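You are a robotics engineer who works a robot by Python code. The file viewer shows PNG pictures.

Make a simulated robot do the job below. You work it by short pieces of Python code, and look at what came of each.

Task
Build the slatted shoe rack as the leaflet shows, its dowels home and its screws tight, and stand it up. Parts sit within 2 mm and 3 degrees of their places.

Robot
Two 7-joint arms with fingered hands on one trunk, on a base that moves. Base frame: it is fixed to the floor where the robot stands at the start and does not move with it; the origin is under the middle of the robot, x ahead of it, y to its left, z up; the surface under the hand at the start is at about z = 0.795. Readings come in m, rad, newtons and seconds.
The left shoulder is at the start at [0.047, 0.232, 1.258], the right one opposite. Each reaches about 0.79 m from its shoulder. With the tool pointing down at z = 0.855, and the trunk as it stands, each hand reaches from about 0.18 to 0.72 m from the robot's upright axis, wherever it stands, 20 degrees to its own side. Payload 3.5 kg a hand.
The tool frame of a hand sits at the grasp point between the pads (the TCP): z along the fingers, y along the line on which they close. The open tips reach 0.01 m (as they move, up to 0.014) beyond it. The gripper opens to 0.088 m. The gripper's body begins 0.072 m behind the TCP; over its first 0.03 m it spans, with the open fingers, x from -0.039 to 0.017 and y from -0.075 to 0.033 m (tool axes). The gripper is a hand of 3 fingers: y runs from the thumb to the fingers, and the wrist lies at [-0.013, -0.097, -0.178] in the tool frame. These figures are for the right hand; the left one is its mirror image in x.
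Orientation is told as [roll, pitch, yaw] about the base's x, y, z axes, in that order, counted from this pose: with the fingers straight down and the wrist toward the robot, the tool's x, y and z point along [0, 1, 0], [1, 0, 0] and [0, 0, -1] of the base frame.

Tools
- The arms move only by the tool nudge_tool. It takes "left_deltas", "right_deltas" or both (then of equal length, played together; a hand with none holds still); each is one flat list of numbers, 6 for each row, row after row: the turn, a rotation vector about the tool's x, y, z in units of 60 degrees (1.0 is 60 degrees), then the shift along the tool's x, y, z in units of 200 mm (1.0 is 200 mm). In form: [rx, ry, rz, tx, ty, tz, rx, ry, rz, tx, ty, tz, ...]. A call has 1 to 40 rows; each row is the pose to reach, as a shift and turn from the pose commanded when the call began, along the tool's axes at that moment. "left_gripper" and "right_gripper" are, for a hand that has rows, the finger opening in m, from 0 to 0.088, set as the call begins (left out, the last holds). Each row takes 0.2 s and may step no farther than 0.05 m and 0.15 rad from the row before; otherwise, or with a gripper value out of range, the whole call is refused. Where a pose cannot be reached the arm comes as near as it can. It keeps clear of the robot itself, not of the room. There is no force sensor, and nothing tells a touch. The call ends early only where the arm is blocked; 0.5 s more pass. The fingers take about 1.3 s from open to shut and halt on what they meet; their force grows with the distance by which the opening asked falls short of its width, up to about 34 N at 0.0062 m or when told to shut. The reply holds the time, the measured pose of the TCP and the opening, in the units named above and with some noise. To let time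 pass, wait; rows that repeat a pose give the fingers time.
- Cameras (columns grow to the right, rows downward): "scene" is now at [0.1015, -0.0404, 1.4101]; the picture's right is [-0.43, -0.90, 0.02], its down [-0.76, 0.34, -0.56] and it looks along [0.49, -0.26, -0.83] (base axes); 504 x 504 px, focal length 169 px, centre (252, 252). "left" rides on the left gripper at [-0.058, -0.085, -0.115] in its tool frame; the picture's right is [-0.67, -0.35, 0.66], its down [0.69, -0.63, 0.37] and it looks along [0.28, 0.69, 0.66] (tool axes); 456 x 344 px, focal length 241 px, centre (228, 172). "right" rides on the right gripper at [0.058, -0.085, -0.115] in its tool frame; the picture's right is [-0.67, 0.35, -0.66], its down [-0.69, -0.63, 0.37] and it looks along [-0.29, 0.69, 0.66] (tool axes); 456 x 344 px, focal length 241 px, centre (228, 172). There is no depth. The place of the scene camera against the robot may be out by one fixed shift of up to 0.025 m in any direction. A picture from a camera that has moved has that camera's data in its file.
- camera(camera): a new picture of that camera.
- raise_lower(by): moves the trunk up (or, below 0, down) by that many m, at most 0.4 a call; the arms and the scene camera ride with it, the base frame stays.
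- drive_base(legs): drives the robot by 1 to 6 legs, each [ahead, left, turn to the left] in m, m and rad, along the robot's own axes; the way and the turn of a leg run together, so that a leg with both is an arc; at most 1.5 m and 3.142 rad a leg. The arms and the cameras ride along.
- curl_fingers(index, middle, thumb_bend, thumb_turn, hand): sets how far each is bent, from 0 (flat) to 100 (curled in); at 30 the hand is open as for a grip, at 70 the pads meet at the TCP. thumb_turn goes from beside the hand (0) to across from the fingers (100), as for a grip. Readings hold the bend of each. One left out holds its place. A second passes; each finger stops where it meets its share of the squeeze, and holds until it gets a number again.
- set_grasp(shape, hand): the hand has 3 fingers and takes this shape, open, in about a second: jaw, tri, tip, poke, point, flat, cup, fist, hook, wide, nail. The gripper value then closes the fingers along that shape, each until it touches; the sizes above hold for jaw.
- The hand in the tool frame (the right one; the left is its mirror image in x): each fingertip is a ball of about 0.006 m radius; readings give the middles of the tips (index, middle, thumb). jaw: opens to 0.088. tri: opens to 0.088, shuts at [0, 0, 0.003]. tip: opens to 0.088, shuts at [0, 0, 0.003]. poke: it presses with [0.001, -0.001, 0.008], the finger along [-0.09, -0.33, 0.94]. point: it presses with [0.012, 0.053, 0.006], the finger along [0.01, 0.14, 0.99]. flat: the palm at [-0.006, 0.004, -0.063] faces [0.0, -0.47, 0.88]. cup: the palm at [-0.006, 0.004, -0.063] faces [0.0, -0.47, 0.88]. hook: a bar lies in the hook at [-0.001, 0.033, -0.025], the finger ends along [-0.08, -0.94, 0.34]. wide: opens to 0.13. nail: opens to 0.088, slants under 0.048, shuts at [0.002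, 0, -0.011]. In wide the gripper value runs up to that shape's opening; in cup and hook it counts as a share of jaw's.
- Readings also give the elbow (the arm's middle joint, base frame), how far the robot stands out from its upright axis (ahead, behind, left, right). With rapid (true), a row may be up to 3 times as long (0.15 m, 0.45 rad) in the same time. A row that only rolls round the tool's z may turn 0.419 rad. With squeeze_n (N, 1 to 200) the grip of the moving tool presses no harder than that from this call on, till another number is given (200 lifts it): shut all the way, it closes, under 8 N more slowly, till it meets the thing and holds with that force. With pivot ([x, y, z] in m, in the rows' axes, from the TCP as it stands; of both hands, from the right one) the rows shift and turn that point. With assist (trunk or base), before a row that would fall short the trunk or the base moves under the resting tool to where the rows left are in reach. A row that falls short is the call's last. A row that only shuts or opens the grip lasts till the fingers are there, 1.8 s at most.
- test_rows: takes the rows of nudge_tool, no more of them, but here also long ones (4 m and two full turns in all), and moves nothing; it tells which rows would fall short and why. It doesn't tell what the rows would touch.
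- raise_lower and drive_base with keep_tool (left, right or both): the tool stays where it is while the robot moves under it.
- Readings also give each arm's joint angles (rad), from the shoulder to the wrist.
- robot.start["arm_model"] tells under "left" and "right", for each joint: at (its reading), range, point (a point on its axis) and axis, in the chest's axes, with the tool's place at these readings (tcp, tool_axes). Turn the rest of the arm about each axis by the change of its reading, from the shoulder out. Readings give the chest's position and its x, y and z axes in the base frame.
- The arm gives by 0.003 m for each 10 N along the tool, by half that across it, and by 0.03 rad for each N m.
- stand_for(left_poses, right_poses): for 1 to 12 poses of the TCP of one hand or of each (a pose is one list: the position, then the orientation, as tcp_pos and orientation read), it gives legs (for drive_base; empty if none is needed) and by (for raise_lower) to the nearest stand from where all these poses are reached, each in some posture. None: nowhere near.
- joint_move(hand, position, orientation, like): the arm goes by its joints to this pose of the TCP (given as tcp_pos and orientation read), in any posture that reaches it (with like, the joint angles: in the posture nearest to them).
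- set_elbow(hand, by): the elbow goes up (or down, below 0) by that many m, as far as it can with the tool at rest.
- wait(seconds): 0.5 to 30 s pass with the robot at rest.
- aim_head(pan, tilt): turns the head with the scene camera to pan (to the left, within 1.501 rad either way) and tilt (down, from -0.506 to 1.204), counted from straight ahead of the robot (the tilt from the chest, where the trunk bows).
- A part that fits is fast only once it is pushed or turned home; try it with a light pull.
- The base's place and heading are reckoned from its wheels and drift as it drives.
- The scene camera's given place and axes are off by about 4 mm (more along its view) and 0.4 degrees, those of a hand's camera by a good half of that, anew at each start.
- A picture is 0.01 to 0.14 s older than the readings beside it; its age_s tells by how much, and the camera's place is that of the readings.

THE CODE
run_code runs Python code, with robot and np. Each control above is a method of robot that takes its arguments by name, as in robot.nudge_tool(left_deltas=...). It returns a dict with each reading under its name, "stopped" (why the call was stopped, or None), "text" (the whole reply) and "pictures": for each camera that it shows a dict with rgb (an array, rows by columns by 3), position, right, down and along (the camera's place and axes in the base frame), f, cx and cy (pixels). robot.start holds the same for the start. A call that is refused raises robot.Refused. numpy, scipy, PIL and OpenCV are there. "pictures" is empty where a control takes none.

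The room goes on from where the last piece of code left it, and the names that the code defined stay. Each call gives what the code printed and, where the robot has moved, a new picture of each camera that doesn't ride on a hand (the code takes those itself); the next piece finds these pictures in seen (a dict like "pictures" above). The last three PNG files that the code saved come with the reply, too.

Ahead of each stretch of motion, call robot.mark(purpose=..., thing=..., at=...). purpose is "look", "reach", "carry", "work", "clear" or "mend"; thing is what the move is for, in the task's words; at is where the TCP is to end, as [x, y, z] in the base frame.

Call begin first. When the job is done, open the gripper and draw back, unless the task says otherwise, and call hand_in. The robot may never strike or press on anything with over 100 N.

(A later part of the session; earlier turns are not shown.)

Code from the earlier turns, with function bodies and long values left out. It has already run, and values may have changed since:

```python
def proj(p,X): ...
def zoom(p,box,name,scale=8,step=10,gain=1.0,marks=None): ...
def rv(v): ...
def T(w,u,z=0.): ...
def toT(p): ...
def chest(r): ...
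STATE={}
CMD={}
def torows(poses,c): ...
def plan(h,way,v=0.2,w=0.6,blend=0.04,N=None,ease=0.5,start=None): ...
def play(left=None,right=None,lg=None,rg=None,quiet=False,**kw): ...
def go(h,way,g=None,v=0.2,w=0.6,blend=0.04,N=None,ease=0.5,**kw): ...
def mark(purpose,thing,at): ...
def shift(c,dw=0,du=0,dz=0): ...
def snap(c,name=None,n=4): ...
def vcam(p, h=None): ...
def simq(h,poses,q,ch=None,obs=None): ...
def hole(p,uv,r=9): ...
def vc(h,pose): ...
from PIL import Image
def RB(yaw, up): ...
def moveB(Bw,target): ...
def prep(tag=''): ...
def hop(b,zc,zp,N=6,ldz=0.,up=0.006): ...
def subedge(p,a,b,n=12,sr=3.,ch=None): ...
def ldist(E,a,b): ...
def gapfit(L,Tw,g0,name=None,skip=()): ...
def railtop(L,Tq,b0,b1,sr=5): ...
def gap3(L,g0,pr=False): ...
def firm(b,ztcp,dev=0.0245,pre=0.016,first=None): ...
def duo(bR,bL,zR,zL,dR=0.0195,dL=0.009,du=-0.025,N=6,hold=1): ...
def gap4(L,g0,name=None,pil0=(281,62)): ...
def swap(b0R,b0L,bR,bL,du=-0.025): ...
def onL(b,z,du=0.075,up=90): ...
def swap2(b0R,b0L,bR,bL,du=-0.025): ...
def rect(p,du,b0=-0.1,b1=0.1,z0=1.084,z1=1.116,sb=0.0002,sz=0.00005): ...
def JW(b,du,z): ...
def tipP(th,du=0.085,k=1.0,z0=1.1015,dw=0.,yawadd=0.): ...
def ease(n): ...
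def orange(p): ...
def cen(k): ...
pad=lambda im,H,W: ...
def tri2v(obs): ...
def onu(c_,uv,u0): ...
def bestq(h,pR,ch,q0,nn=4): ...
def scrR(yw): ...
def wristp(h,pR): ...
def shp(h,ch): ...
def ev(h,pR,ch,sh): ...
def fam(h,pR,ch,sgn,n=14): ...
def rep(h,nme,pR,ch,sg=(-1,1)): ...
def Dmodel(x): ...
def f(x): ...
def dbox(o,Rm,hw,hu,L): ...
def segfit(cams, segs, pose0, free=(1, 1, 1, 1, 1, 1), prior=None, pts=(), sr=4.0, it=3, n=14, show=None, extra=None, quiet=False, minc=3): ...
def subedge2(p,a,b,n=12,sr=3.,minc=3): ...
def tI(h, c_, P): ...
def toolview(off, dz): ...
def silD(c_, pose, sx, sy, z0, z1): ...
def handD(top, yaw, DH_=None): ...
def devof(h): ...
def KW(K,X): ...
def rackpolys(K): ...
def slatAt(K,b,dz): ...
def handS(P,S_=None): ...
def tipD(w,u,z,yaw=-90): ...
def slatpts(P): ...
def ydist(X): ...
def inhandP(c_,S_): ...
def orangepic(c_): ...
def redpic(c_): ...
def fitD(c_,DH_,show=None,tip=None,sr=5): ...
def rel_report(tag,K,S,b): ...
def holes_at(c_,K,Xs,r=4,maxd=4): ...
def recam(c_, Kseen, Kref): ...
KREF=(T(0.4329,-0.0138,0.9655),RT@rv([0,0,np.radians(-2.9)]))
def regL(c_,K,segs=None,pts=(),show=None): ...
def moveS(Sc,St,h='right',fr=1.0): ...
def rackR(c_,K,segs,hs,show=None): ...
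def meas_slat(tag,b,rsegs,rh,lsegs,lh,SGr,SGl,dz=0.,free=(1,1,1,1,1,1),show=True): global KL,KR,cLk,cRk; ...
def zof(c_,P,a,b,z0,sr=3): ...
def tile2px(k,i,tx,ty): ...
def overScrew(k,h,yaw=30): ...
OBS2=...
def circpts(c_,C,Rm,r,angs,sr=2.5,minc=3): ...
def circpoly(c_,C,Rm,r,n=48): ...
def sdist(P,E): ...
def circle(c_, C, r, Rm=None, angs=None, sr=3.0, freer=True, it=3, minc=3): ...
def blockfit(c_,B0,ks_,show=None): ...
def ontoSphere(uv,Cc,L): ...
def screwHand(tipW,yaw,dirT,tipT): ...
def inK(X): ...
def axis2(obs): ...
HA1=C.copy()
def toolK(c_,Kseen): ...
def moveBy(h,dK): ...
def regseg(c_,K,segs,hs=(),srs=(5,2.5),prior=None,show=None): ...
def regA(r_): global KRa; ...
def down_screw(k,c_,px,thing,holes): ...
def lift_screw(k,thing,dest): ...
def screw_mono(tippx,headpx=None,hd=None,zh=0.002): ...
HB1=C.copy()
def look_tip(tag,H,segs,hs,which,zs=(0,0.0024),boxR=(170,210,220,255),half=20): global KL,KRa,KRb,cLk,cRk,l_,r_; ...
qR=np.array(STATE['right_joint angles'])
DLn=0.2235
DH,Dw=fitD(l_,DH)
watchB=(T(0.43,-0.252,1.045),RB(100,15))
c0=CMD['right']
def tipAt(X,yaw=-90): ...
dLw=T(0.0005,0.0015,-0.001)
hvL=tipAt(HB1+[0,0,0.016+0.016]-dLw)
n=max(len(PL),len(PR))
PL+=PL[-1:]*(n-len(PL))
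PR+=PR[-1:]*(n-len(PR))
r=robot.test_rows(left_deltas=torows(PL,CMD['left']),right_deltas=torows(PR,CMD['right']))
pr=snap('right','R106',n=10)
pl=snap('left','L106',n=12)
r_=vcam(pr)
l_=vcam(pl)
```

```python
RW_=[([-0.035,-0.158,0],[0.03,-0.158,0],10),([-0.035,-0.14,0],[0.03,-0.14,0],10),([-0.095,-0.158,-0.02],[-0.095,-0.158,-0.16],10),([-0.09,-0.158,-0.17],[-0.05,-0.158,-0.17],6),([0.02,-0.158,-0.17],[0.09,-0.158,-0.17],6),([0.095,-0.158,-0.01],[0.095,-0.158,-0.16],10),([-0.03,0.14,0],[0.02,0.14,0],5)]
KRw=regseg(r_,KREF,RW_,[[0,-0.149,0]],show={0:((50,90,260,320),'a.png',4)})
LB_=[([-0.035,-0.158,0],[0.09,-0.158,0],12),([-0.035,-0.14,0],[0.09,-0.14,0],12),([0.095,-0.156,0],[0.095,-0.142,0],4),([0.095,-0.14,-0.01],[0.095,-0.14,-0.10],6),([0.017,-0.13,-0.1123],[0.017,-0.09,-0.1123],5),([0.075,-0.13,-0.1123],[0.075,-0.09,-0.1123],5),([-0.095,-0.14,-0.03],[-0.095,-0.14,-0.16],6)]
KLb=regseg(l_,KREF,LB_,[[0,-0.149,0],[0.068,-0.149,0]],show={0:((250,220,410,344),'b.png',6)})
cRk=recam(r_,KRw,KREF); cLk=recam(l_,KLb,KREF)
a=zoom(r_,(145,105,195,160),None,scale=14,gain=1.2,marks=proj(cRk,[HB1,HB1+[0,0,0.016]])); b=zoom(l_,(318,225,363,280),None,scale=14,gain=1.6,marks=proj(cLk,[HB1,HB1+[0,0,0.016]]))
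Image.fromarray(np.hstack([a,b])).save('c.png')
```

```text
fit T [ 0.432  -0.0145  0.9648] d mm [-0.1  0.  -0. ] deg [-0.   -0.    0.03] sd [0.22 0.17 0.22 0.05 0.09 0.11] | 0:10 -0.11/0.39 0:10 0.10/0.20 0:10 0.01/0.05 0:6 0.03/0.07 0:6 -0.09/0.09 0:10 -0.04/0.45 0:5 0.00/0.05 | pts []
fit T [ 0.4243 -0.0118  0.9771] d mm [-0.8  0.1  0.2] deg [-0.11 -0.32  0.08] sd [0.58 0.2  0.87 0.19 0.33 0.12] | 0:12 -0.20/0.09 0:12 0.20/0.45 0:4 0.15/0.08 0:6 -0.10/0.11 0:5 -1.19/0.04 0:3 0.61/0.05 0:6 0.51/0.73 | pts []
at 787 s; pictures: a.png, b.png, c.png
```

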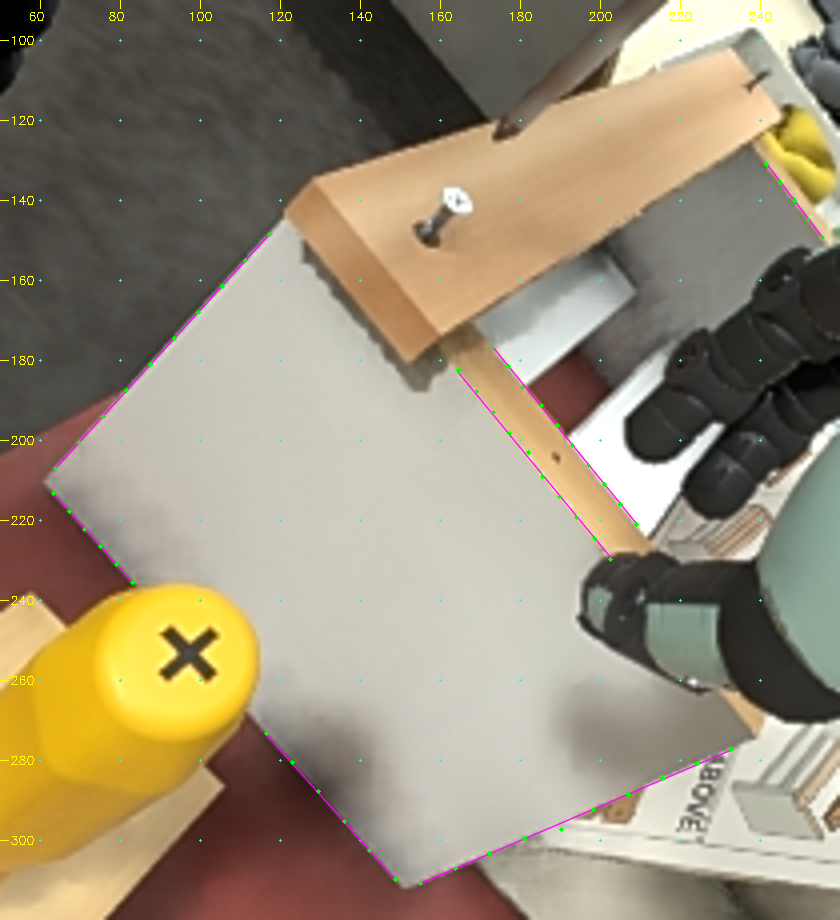

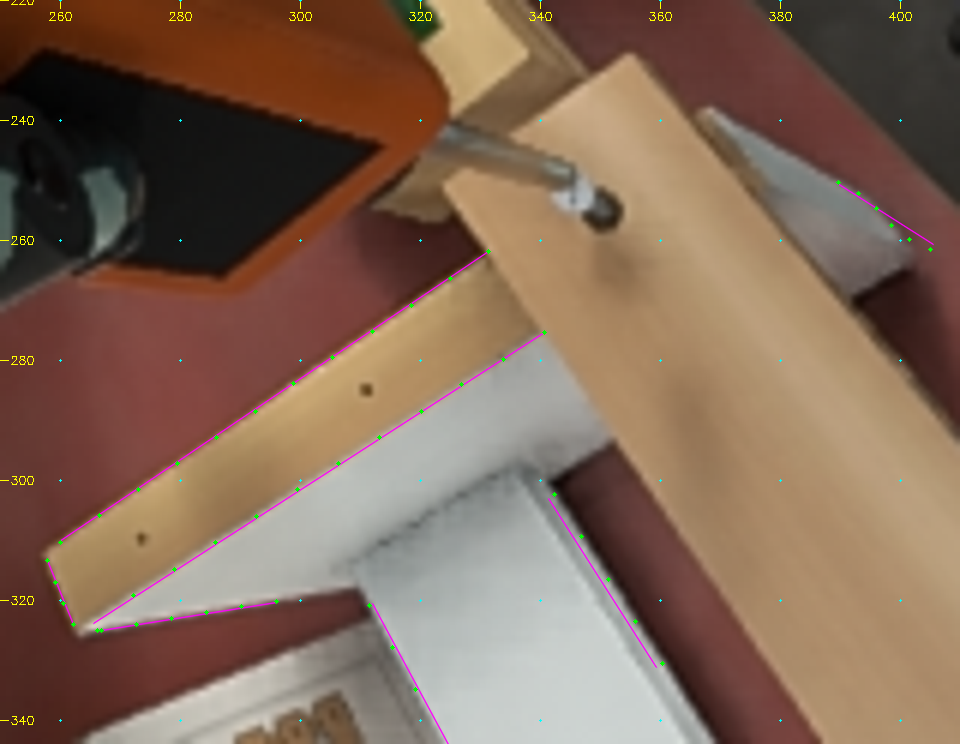

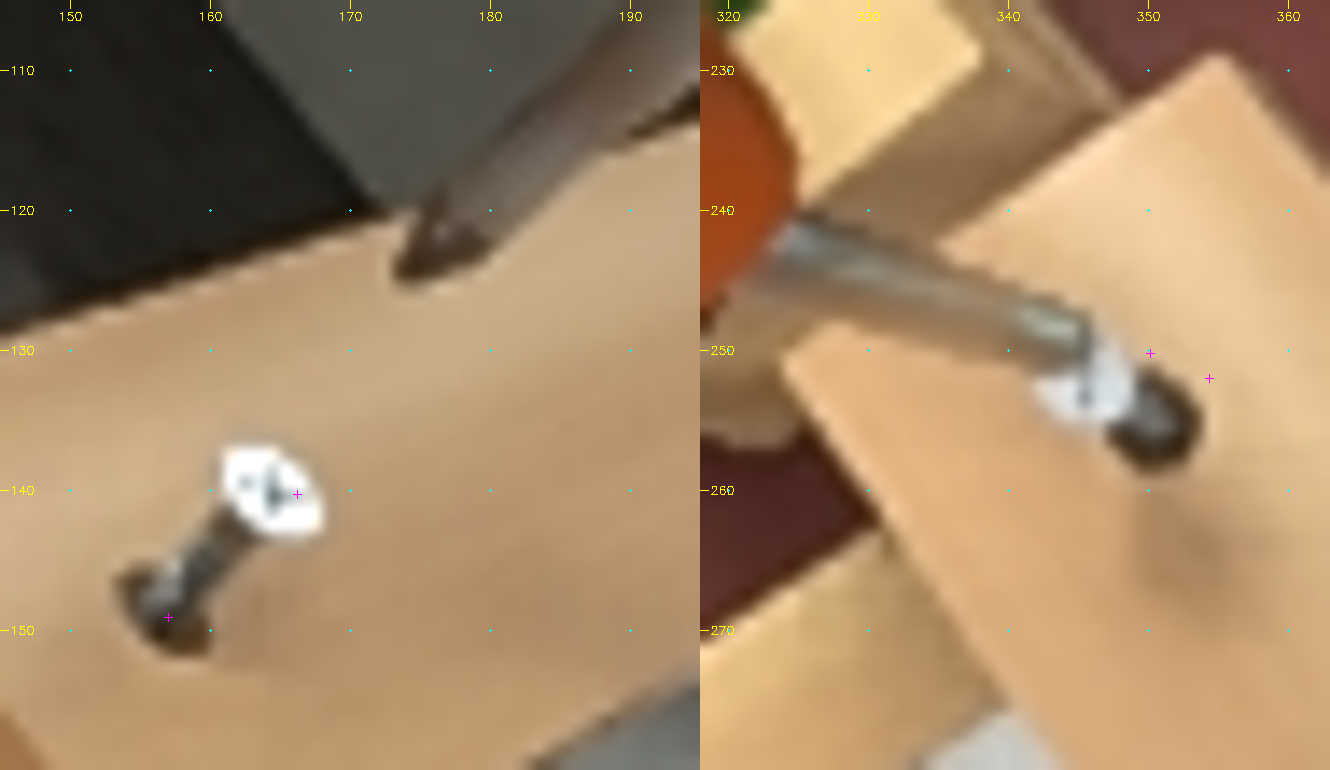

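```python
pL_=[(0,[0,-0.149,0],hole(l_,(311,285),3),0.15),(0,[0.068,-0.149,0],hole(l_,(273.5,309.6),3),0.15),(0,inK(HB1),(350.5,255.3),0.3)]
KLb=segfit([l_],[[]],KREF,pts=pL_,prior=[.005]*3+[.004,.004,.006],it=1)
KLb=segfit([l_],[LB_],KLb,pts=pL_,prior=[.003]*3+[.004,.004,.006],sr=2.)
cLk=recam(l_,KLb,KREF)
Hd,r1=tri2v([(cRk,(164.5,139.9)),(cLk,(345.6,252.0))]); Tp,r2=tri2v([(cRk,(173.4,124.8)),(cLk,(346.0,250.2))])
print('head-hole',(KREF[1].T@(Hd-HB1)*1e3).round(1),r1,'tip-head',(KREF[1].T@(Tp-Hd)*1e3).round(1),r2)
DH,Dw=fitD(l_,DH); M=KREF[1]@KLb[1].T; Dk=(KREF[0]+M@(Dw[0]-KLb[0]),M@Dw[1]); print('model tip-head',(KREF[1].T@(KW(Dk,[0,0,-DLn])-Hd)*1e3).round(1),'axis in K',(KREF[1].T@Dk[1][:,2]).round(4))
e1=subedge2(cRk,(180,115.3),(232,66.5),n=10,sr=3); e2=subedge2(cRk,(183,119.5),(238,72),n=10,sr=3)
zoom(r_,(160,20,290,135),'a.png',scale=8,gain=1.3,marks=proj(cRk,[KW(Dk,[0,0,-z]) for z in(DLn,0.2,0.18,0.16,0.14,0.12)]))
```

```text
fit T [ 0.4321 -0.0138  0.9677] d mm [-0.8 -0.   2.2] deg [-0.04  0.02  0.55] sd [0.73 0.48 1.7  0.23 0.23 0.2 ] |  | pts [[0.4, 0.1], [-0.1, -0.1], [-0.3, -0.1]]
fit T [ 0.4324 -0.0143  0.9674] d mm [ 0.3 -0.5 -0.4] deg [-0.04 -0.05 -0.02] sd [0.37 0.2  0.85 0.16 0.13 0.1 ] | 0:12 0.10/0.08 0:12 0.00/0.39 0:4 -0.05/0.05 0:6 -0.01/0.08 0:5 0.11/0.05 0:3 -0.19/0.08 0:6 -0.09/0.77 | pts [[0.1, -0.1], [-0.3, -0.4], [-0.6, -0.2]]
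head-hole [-1.2 -1.4 15.6] [[-0.0, -0.0], [-0.0, 0.0]] tip-head [-5.1  3.1 17.5] [[0.1, 0.1], [0.1, -0.1]]
fit T [ 0.359  -0.1607  1.2361] d mm [ 0.1 -0.1 -0.2] deg [ 0.04  0.02 -0.04] sd [0.33 0.53 0.78 0.18 0.2  0.26] | 0:3 -0.00/0.08 0:6 0.01/0.15 0:10 -0.02/0.07 1:10 0.04/0.57 | pts []
top in tool [ 0.0025 -0.0048 -0.0441] axis in tool [-0.038  0.025  0.999] twist 1.1 axis T [0.021 0.001 1.   ] tip T [ 0.3544 -0.161   1.0126] px [344.1 249.6]
model tip-head [-3.3  1.1 15.5] axis in K [0.0212 0.0011 0.9998]
at 787 s; pictures: a.png
```

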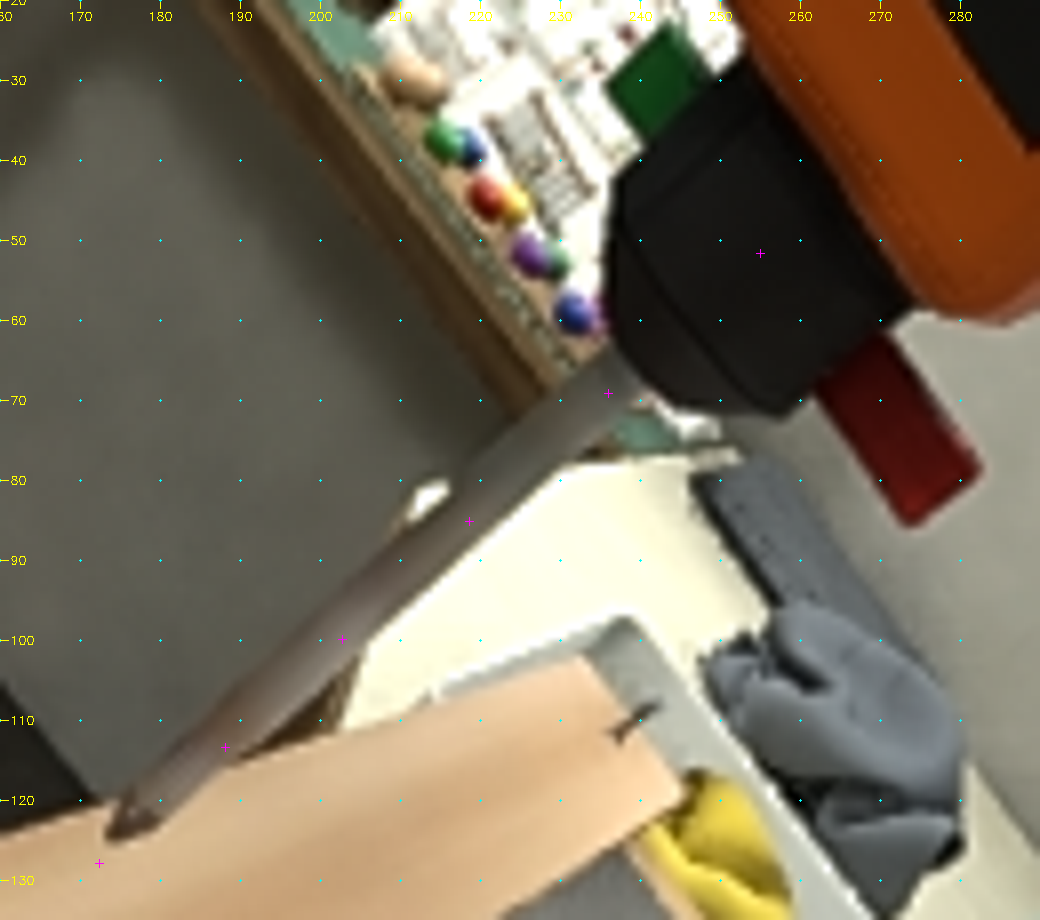

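```python
def moveD(tip_now,tip_to,rotK=(0,0,0)):
    M=rv(KREF[1]@np.array(rotK,float)); p_,R_=CMD['left']; return (tip_to+M@(p_-tip_now),M@R_)
aim=HB1+KREF[1]@np.array([-1.1e-3,-1.0e-3,15.6e-3+0.003])
tg_=moveD(Tp,aim,(0,-0.025,0)); mark('reach','second screw, with the driver bit',tg_[0])
go('left',[tg_],N=5)
def look_bit(tag,H,Rsegs,Rhs,Lsegs,Lhs,boxR=None,n=10,zs=(0,0.0156),seedL=()):
    global KRw,KLb,cRk,cLk,r_,l_
    pr=snap('right','R'+tag,n=n); pl=snap('left','L'+tag,n=n); r_=vcam(pr); l_=vcam(pl)
    KRw=regseg(r_,KRw,Rsegs,Rhs,srs=(3,2)); cRk=recam(r_,KRw,KREF)
    pts=holes_at(l_,KLb,Lhs,r=3,maxd=4); K=KLb
    if pts: K=segfit([l_],[[]],KLb,pts=pts,prior=[.002]*3+[.002]*3,it=1,quiet=True)
    KLb=segfit([l_],[Lsegs],K,pts=pts,prior=[.002]*3+[.003]*3,sr=2.5); cLk=recam(l_,KLb,KREF)
    mk_=[H+[0,0,z] for z in zs]; uR=proj(cRk,H).astype(int); uL=proj(cLk,H).astype(int)
    a=zoom(r_,(uR[0]-12,uR[1]-38,uR[0]+38,uR[1]+12),None,scale=14,gain=1.2,marks=proj(cRk,mk_)); b=zoom(l_,(uL[0]-30,uL[1]-28,uL[0]+15,uL[1]+22),None,scale=14,gain=1.6,marks=proj(cLk,mk_))
    Image.fromarray(np.hstack([a,b])).save('a.png'); print(STATE['left_fingertips'])
LBh=[[0,-0.149,0],[0.068,-0.149,0]]
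look_bit('107',HB1,RW_,[[0,-0.149,0]],LB_[:6],LBh)
```

```text
left t=787.8 T [ 0.3572 -0.1674  1.1767] rpy [  2.3   1.3 -90.3] dev mm [-0.3  0.2 -0.1] deg [-0.11  0.13  0.1 ] grip 0.0345 elb [0.23 0.18 1.37] q [ 2.46  0.97 -1.63  1.92 -0.83  1.02  2.34] 
fit T [ 0.4323 -0.0148  0.9644] d mm [-0.  0. -0.] deg [-0.   -0.01  0.  ] sd [0.21 0.17 0.22 0.05 0.09 0.1 ] | 0:10 -0.25/0.39 0:10 0.15/0.25 0:10 0.00/0.07 0:6 0.00/0.00 0:6 -0.08/0.05 0:10 -0.02/0.37 0:5 0.01/0.05 | pts []
fit T [ 0.4323 -0.0147  0.9657] d mm [-0.1 -0.4 -1.6] deg [ 0.1  -0.01 -0.07] sd [0.61 0.24 0.93 0.15 0.15 0.09] | 0:12 0.01/0.07 0:12 0.00/0.38 0:4 -0.03/0.04 0:6 0.05/0.05 0:5 0.07/0.04 0:3 -0.23/0.10 | pts []
[[-0.0071, 0.0219, 0.003], [0.0071, 0.0218, 0.0025], [0.0008, -0.0269, 0.0026]]
at 788 s; pictures: scene, a.png
```

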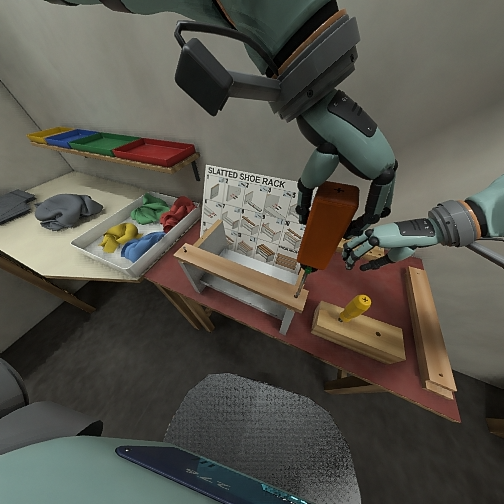

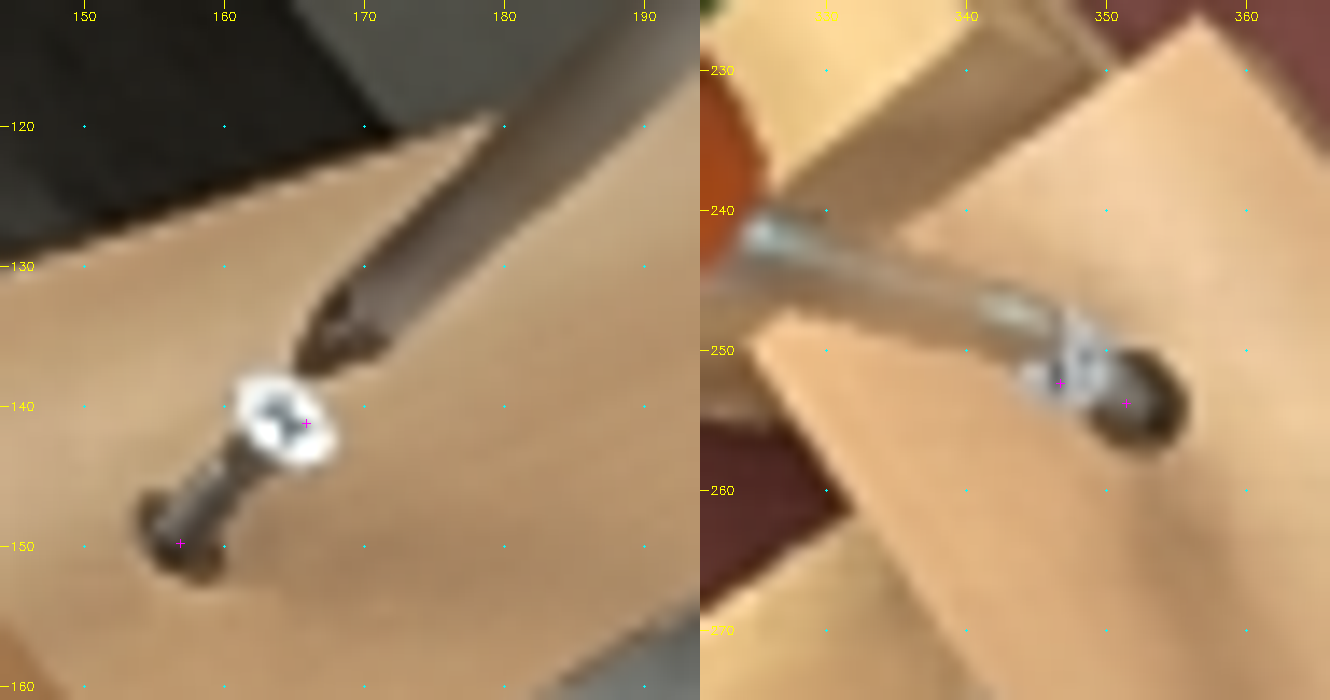

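```python
def delta2(X,dR,dL,wR=1.,wL=1.):
    J=[];b=[]
    for c_,d,w_ in((cRk,dR,wR),(cLk,dL,wL)):
        if d is None: continue
        J.append(np.array([(proj(c_,X+KREF[1][:,i]*1e-3)-proj(c_,X)) for i in range(3)]).T*w_); b+=list(np.array(d)*w_)
    J=np.vstack(J); x=np.linalg.lstsq(J,b,rcond=None)[0]; print('delta mm',x.round(2),'res',(J@x-b).round(2)); return x*1e-3
dl_=delta2(HB1+[0,0,0.016],(165.3-164.3,137.7-141.1),(346.1-347.2,249.9-250.8))
```

```text
delta mm [-1.15 -0.49  4.06] res [ 0.43  0.32  0.37 -0.47]
at 788 s; pictures: none, as the robot has not moved
```

```python
a_=moveBy('left',[0.0012,0.0006,-0.002]); b_=moveBy('left',[0.0013,0.0008,-0.0055]); c_=moveBy('left',[0.0017,0.0018,-0.0075])
mark('work','second screw',c_[0])
play(left=plan('left',[a_,b_,c_],v=0.01,ease=0.2,blend=0.0005))
look_bit('108',HB1,RW_,[[0,-0.149,0]],LB_[:6],LBh)
```

```text
left t=789.1 T [ 0.3581 -0.1656  1.171 ] rpy [  2.3   1.  -90.3] dev mm [-1.3  0.2  1.7] deg [-0.4   0.13  0.1 ] grip 0.0347 elb [0.23 0.18 1.37] q [ 2.45  0.97 -1.64  1.92 -0.83  1.01  2.34] 
fit T [ 0.4323 -0.0154  0.9646] d mm [ 0.  0. -0.] deg [-0.   -0.01 -0.03] sd [0.21 0.17 0.22 0.05 0.09 0.1 ] | 0:10 -0.30/0.36 0:10 0.15/0.21 0:10 0.01/0.07 0:6 0.02/0.05 0:6 -0.11/0.04 0:10 -0.02/0.39 0:5 -0.01/0.08 | pts []
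fit T [ 0.4311 -0.0152  0.9666] d mm [-1.2 -0.5  0.9] deg [-0.03  0.11  0.04] sd [0.66 0.24 0.88 0.14 0.18 0.09] | 0:12 0.05/0.07 0:12 -0.00/0.38 0:4 -0.01/0.07 0:6 0.10/0.14 0:5 0.10/0.05 0:3 -0.20/0.08 | pts []
[[-0.0071, 0.0219, 0.003], [0.0071, 0.0218, 0.0025], [0.0005, -0.0273, 0.0031]]
at 789 s; pictures: scene, a.png
```

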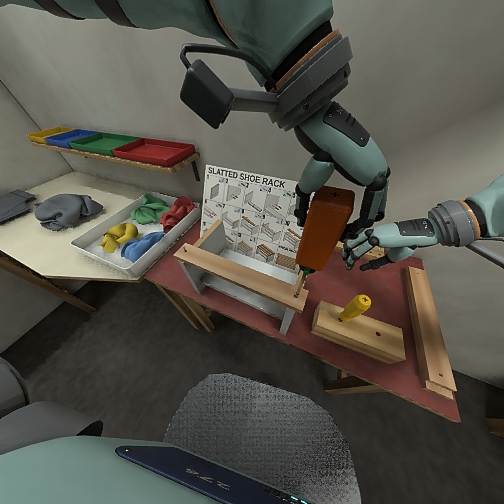

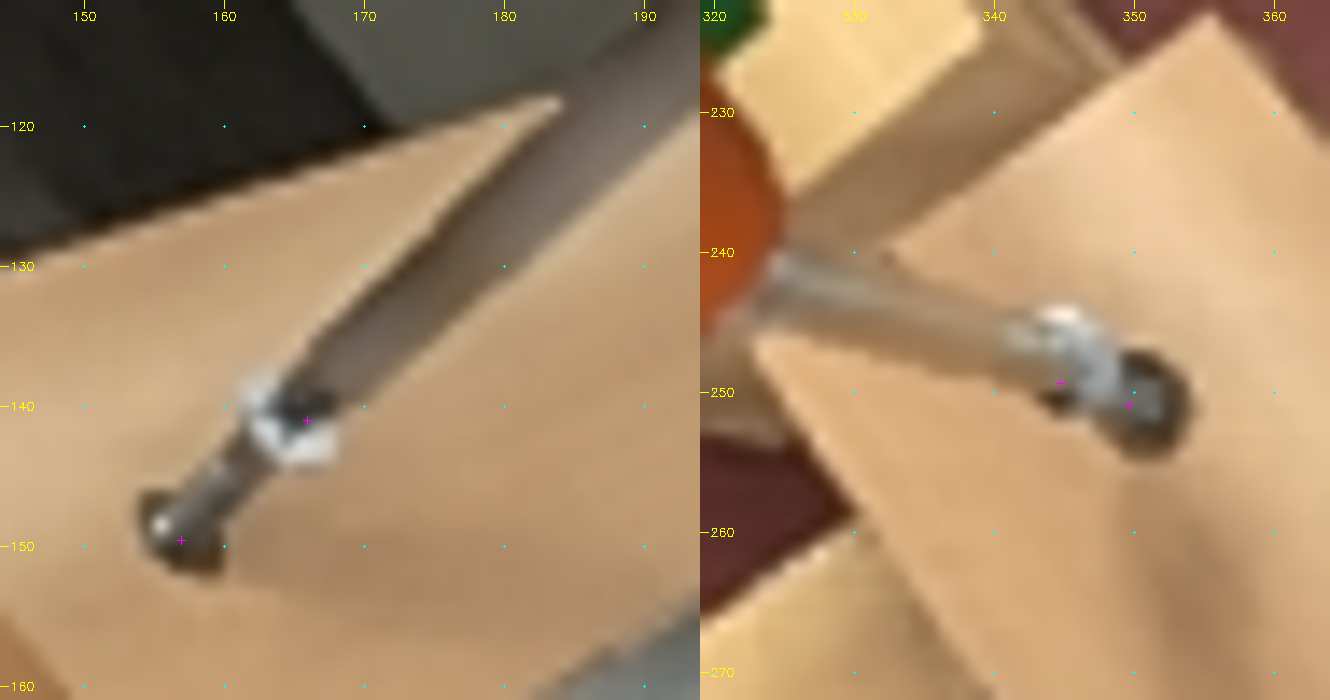

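```python
c_=moveBy('left',[0.0003,0.0003,-0.003])
play(left=plan('left',[c_],N=3)+[c_]*2)
look_bit('109',HB1,RW_,[[0,-0.149,0]],LB_[:6],LBh)
DH2,_=fitD(l_,DH)
```

```text
left t=790.5 T [ 0.3588 -0.164   1.1685] rpy [  2.3   1.1 -90.2] dev mm [-0.9  1.6  2.2] deg [-0.28  0.13  0.22] grip 0.0347 elb [0.23 0.18 1.37] q [ 2.45  0.97 -1.64  1.93 -0.83  1.    2.34] 
fit T [ 0.4327 -0.0154  0.9642] d mm [ 0.  0. -0.] deg [0.   0.04 0.01] sd [0.21 0.17 0.22 0.05 0.08 0.1 ] | 0:10 -0.19/0.47 0:10 0.19/0.14 0:10 0.03/0.08 0:6 0.00/0.00 0:6 -0.11/0.06 0:10 -0.01/0.37 0:5 0.07/0.04 | pts [[-0.0, -0.1]]
fit T [ 0.4324 -0.0133  0.9657] d mm [ 1.3  1.8 -0.9] deg [-0.01  0.01 -0.07] sd [0.61 0.24 0.88 0.13 0.15 0.09] | 0:12 0.09/0.04 0:12 -0.01/0.37 0:4 -0.00/0.04 0:6 0.01/0.06 0:5 0.18/0.08 0:3 -0.21/0.08 | pts []
[[-0.0071, 0.0219, 0.003], [0.0071, 0.0218, 0.0025], [0.0007, -0.0276, 0.0027]]
fit T [ 0.3588 -0.1603  1.2134] d mm [-0.   0.1  0.1] deg [-0.02 -0.03  0.04] sd [0.35 0.54 0.77 0.18 0.21 0.29] | 0:3 -0.01/0.05 0:6 -0.00/0.09 0:10 -0.00/0.12 1:10 0.04/0.54 | pts []
top in tool [ 0.0018 -0.0046 -0.0448] axis in tool [-0.037  0.02   0.999] twist 1.6 axis T [-0.004 -0.001  1.   ] tip T [ 0.3597 -0.1601  0.9899] px [344.7 250.2]
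at 794 s; pictures: scene, a.png
```

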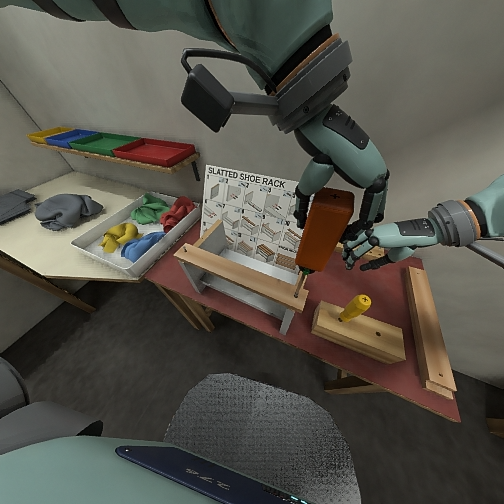

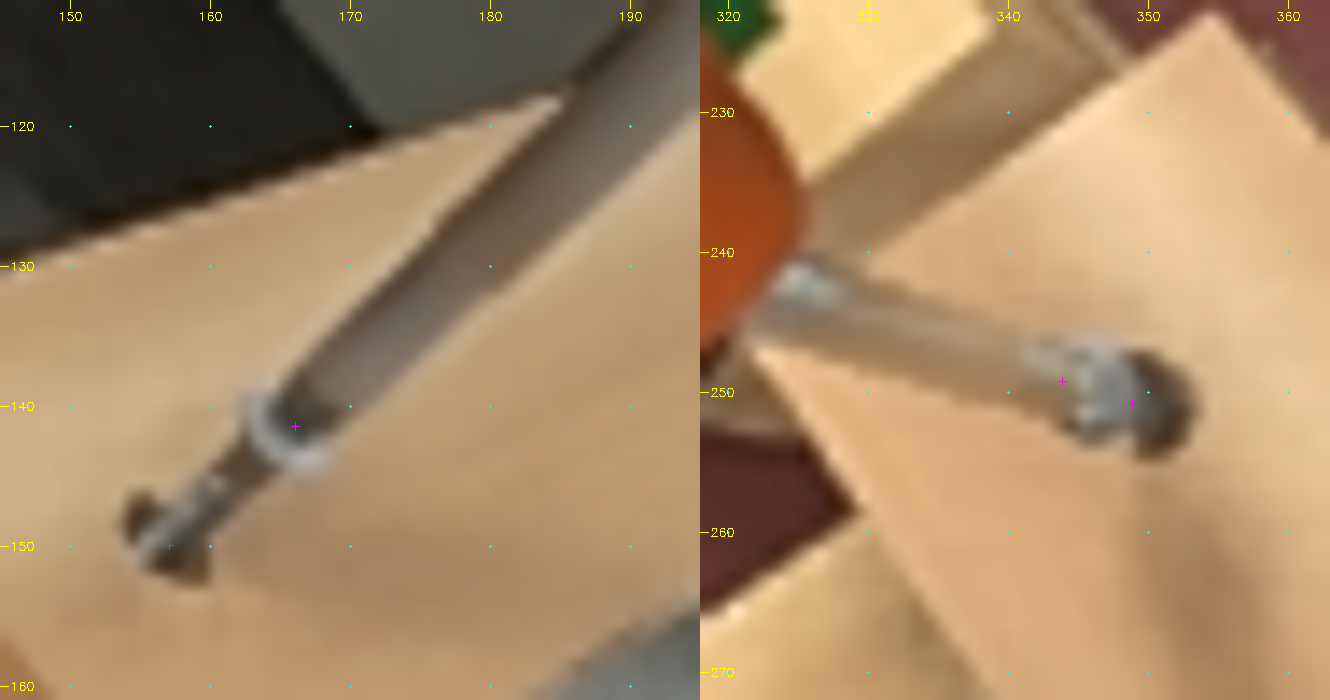

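```python
ims=[]
for i in range(4):
    r=robot.camera(camera='right'); p_=r['pictures']['right']; print(r.get('clock'),p_.get('age_s'),toT(r['left_tcp_pos']).round(4) if 'left_tcp_pos' in r else None)
    ims.append(zoom(dict(rgb=np.asarray(p_['rgb'],float)),(150,128,178,156),None,scale=13,gain=1.3))
Image.fromarray(np.hstack(ims)).save('a.png'); print(r['text'][:300])
```

```text
None 0.095 None
None 0.095 None
None 0.095 None
None 0.095 None
taken
at 794 s; pictures: a.png
```

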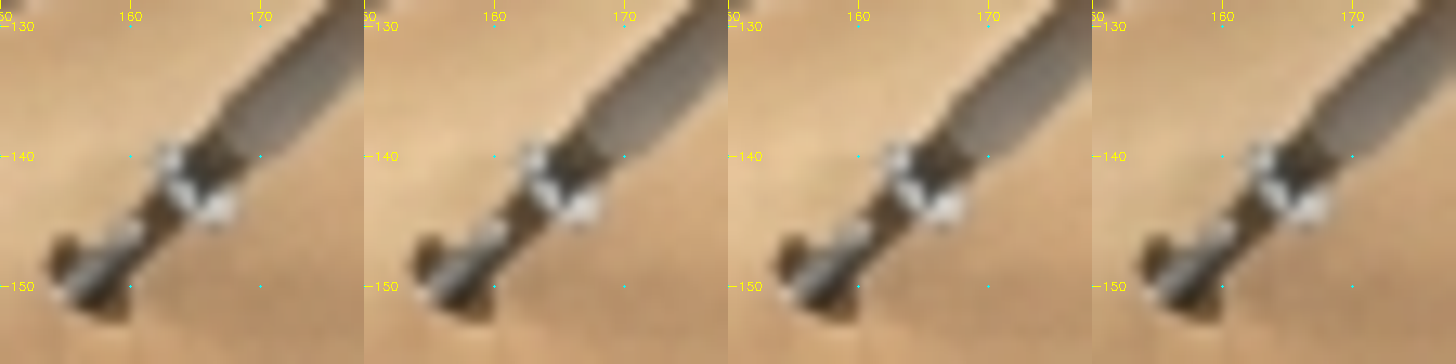

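```python
def quickR(tag,H,n=3,name='a.png',zs=(0,0.005,0.01,0.0156)):
    pr=snap('right','R'+tag,n=n); r2=dict(cRk); r2['rgb']=pr['rgb']; uR=proj(cRk,H).astype(int)
    return zoom(r2,(uR[0]-10,uR[1]-26,uR[0]+26,uR[1]+10),name,scale=16,gain=1.2,marks=proj(cRk,[H+[0,0,z] for z in zs]))
c_=moveBy('left',[0,0,-0.004])
play(left=plan('left',[c_],N=5)); print(STATE['left_fingertips'])
a=quickR('110',HB1,n=1,name=None); b=quickR('110b',HB1,n=1,name=None); c=quickR('110c',HB1,n=1,name=None)
Image.fromarray(np.hstack([a,b,c])).save('a.png')
```

```text
left t=795.0 T [ 0.3594 -0.1647  1.1683] rpy [  2.4   1.3 -90.1] dev mm [-0.3  0.8  6. ] deg [-0.11  0.07  0.33] grip 0.035 elb [0.23 0.18 1.37] q [ 2.44  0.97 -1.64  1.93 -0.83  1.    2.34] 
[[-0.0071, 0.0219, 0.003], [0.0071, 0.0218, 0.0025], [0.0007, -0.0276, 0.0027]]
at 796 s; pictures: scene, a.png
```

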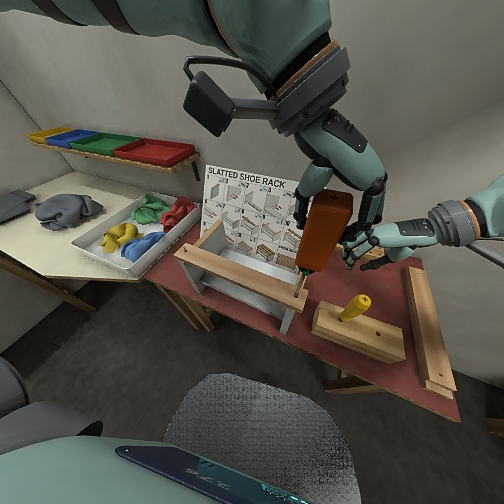

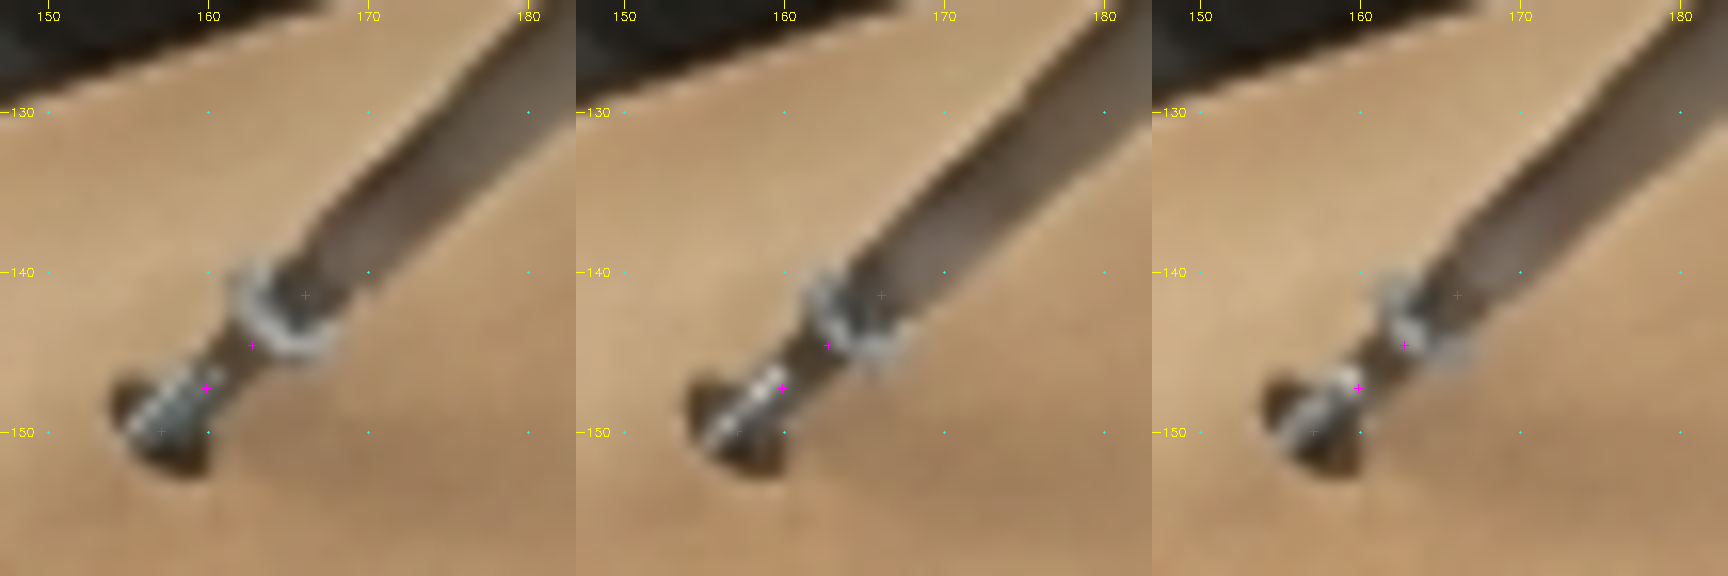

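```python
c_=moveBy('left',[0,0,-0.005])
play(left=plan('left',[c_],N=15,ease=0.)); print(STATE['left_fingertips'])
quickR('111',HB1,n=1); None
```

```text
left t=802.3 T [ 0.3591 -0.1639  1.1614] rpy [  2.5   1.3 -90.3] dev mm [-0.6  1.7  4.1] deg [-0.11 -0.04  0.16] grip 0.0361 elb [0.23 0.18 1.37] q [ 2.44  0.97 -1.65  1.94 -0.84  0.98  2.35] 
[[-0.008, 0.023, 0.0031], [0.0086, 0.022, 0.0035], [0.0007, -0.0276, 0.0027]]
at 803 s; pictures: scene, a.png
```

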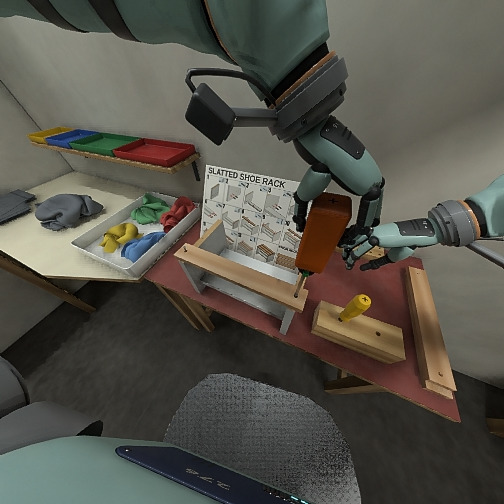

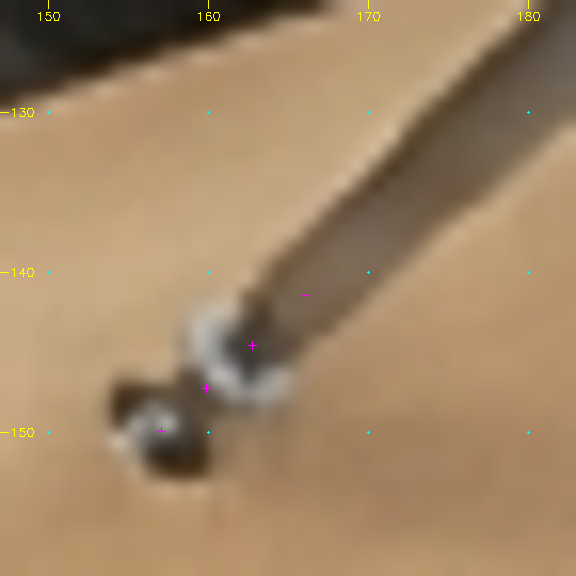

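```python
print(toT(CMD['left'][0]))
mark('work','screw of the near slat at panel B',CMD['left'][0]+np.array([0,0,-0.012]))
r=play(left=plan('left',[moveBy('left',[0,0,-0.004])],N=13,ease=0.))
quickR('f3',HB1,n=1)
```

```text
[ 0.35968769 -0.16552052  1.15729188]
left t=805.4 T [ 0.3587 -0.1645  1.1588] rpy [  2.5   1.3 -90. ] dev mm [-1.   1.   5.5] deg [-0.05 -0.04  0.44] grip 0.0368 elb [0.23 0.18 1.37] q [ 2.44  0.97 -1.65  1.95 -0.84  0.96  2.36]
at 806 s; pictures: scene, a.png
```

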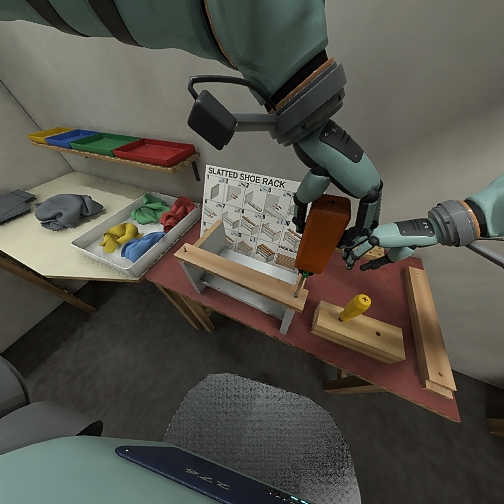

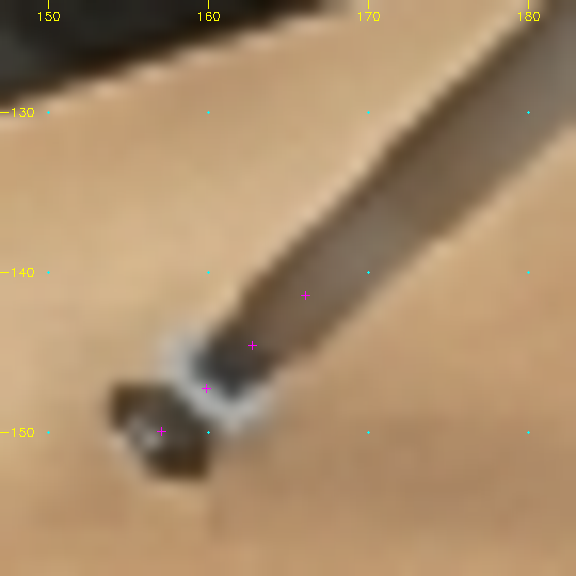

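```python
r=play(left=plan('left',[moveBy('left',[0,0,-0.0045])],N=14,ease=0.))
quickR('f4',HB1,n=1)
```

```text
left t=809.6 T [ 0.3603 -0.1656  1.1556] rpy [  2.7   1.1 -89.9] dev mm [ 0.6 -0.1  6.8] deg [-0.22 -0.21  0.55] grip 0.0373 elb [0.23 0.18 1.37] q [ 2.43  0.97 -1.66  1.96 -0.85  0.95  2.37]
at 810 s; pictures: scene, a.png
```

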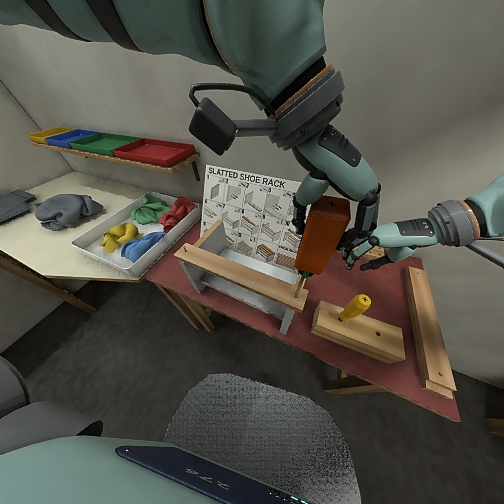

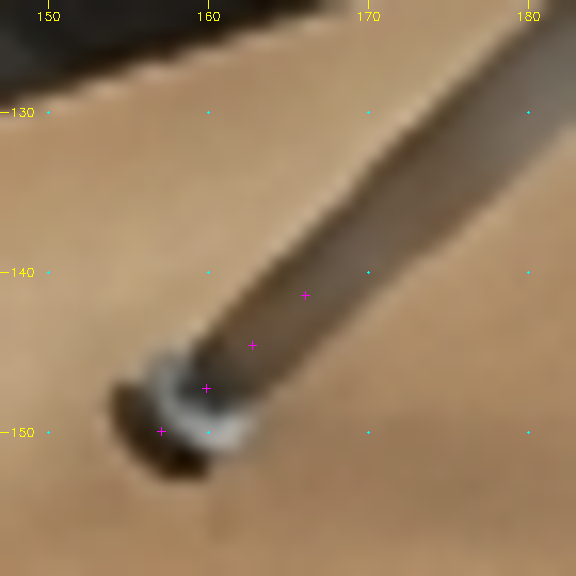

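```python
r=play(left=plan('left',[moveBy('left',[0,0,-0.0025])],N=10,ease=0.))
quickR('f5',HB1,n=1,zs=(0,0.002,0.005))
```

```text
left t=811.9 T [ 0.3579 -0.1658  1.1544] rpy [  2.6   1.3 -89.9] dev mm [-1.8 -0.3  8.1] deg [-0.11 -0.16  0.55] grip 0.0364 elb [0.23 0.19 1.37] q [ 2.43  0.97 -1.66  1.96 -0.85  0.95  2.37]
at 813 s; pictures: scene, a.png
```

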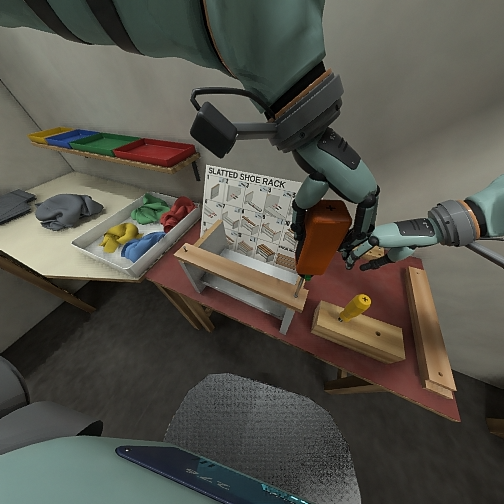

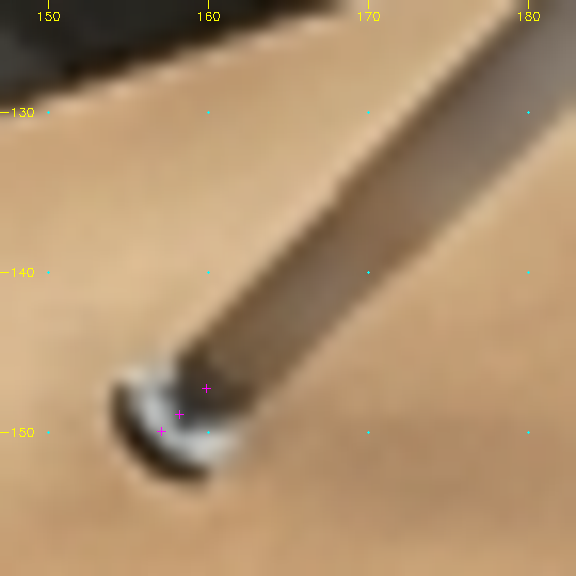

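```python
pl=snap('left','Lf6',n=1)
from PIL import Image
Image.fromarray(pl['rgb']).resize((912,688),Image.BICUBIC).save('b.png')
quickR('f6',HB1,n=1,zs=(0,0.002,0.005))
print(pl.keys())
```

```text
Traceback (most recent call last):
  File "code503", line 3, in <module>
    Image.fromarray(pl['rgb']).resize((912,688),Image.BICUBIC).save('b.png')
    ~~~~~~~~~~~~~~~^^^^^^^^^^^
TypeError: Cannot handle this data type: (1, 1, 3), <f4
at 813 s; pictures: none, as the robot has not moved
```

```python
Image.fromarray(np.clip(pl['rgb'],0,255).astype(np.uint8)).resize((912,688),Image.BICUBIC).save('b.png')
r=robot.wait(seconds=1.0)
print(r['text'][:600])
quickR('f6',HB1,n=1,zs=(0,0.002,0.005))
pl2=snap('left','Lf7',n=1)
Image.fromarray(np.clip(pl2['rgb'],0,255).astype(np.uint8)).resize((912,688),Image.BICUBIC).save('c.png')
```

```text
clock: 814.5
left_tcp_pos: [0.2941, -0.2623, 1.1528]
left_orientation: [0.046, 0.022, -1.867]
left_grip_width: 0.0364
left_shape: tri
left_bend: [53.0, 58.0, 52.0, 97.0]
left_fingertips: [[-0.0071, 0.0231, 0.0044], [0.0082, 0.0194, 0.002], [-0.0064, -0.0274, 0.0015]]
left_joint angles: [2.429, 0.967, -1.658, 1.963, -0.848, 0.946, 2.368]
left_elbow: [0.2781, 0.1092, 1.3651]
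right_tcp_pos: [0.3366, -0.364, 1.0463]
right_orientation: [0.003, -0.258, 1.45]
right_grip_width: 0.0154
right_shape: tri
right_bend: [62.0, 63.0, 63.0, 100.0]
right_fingertips: [[0.0079, 0.0143, 0.0038], [-0.0066, 0.0139,
at 815 s; pictures: scene, b.png, a.png, c.png
```

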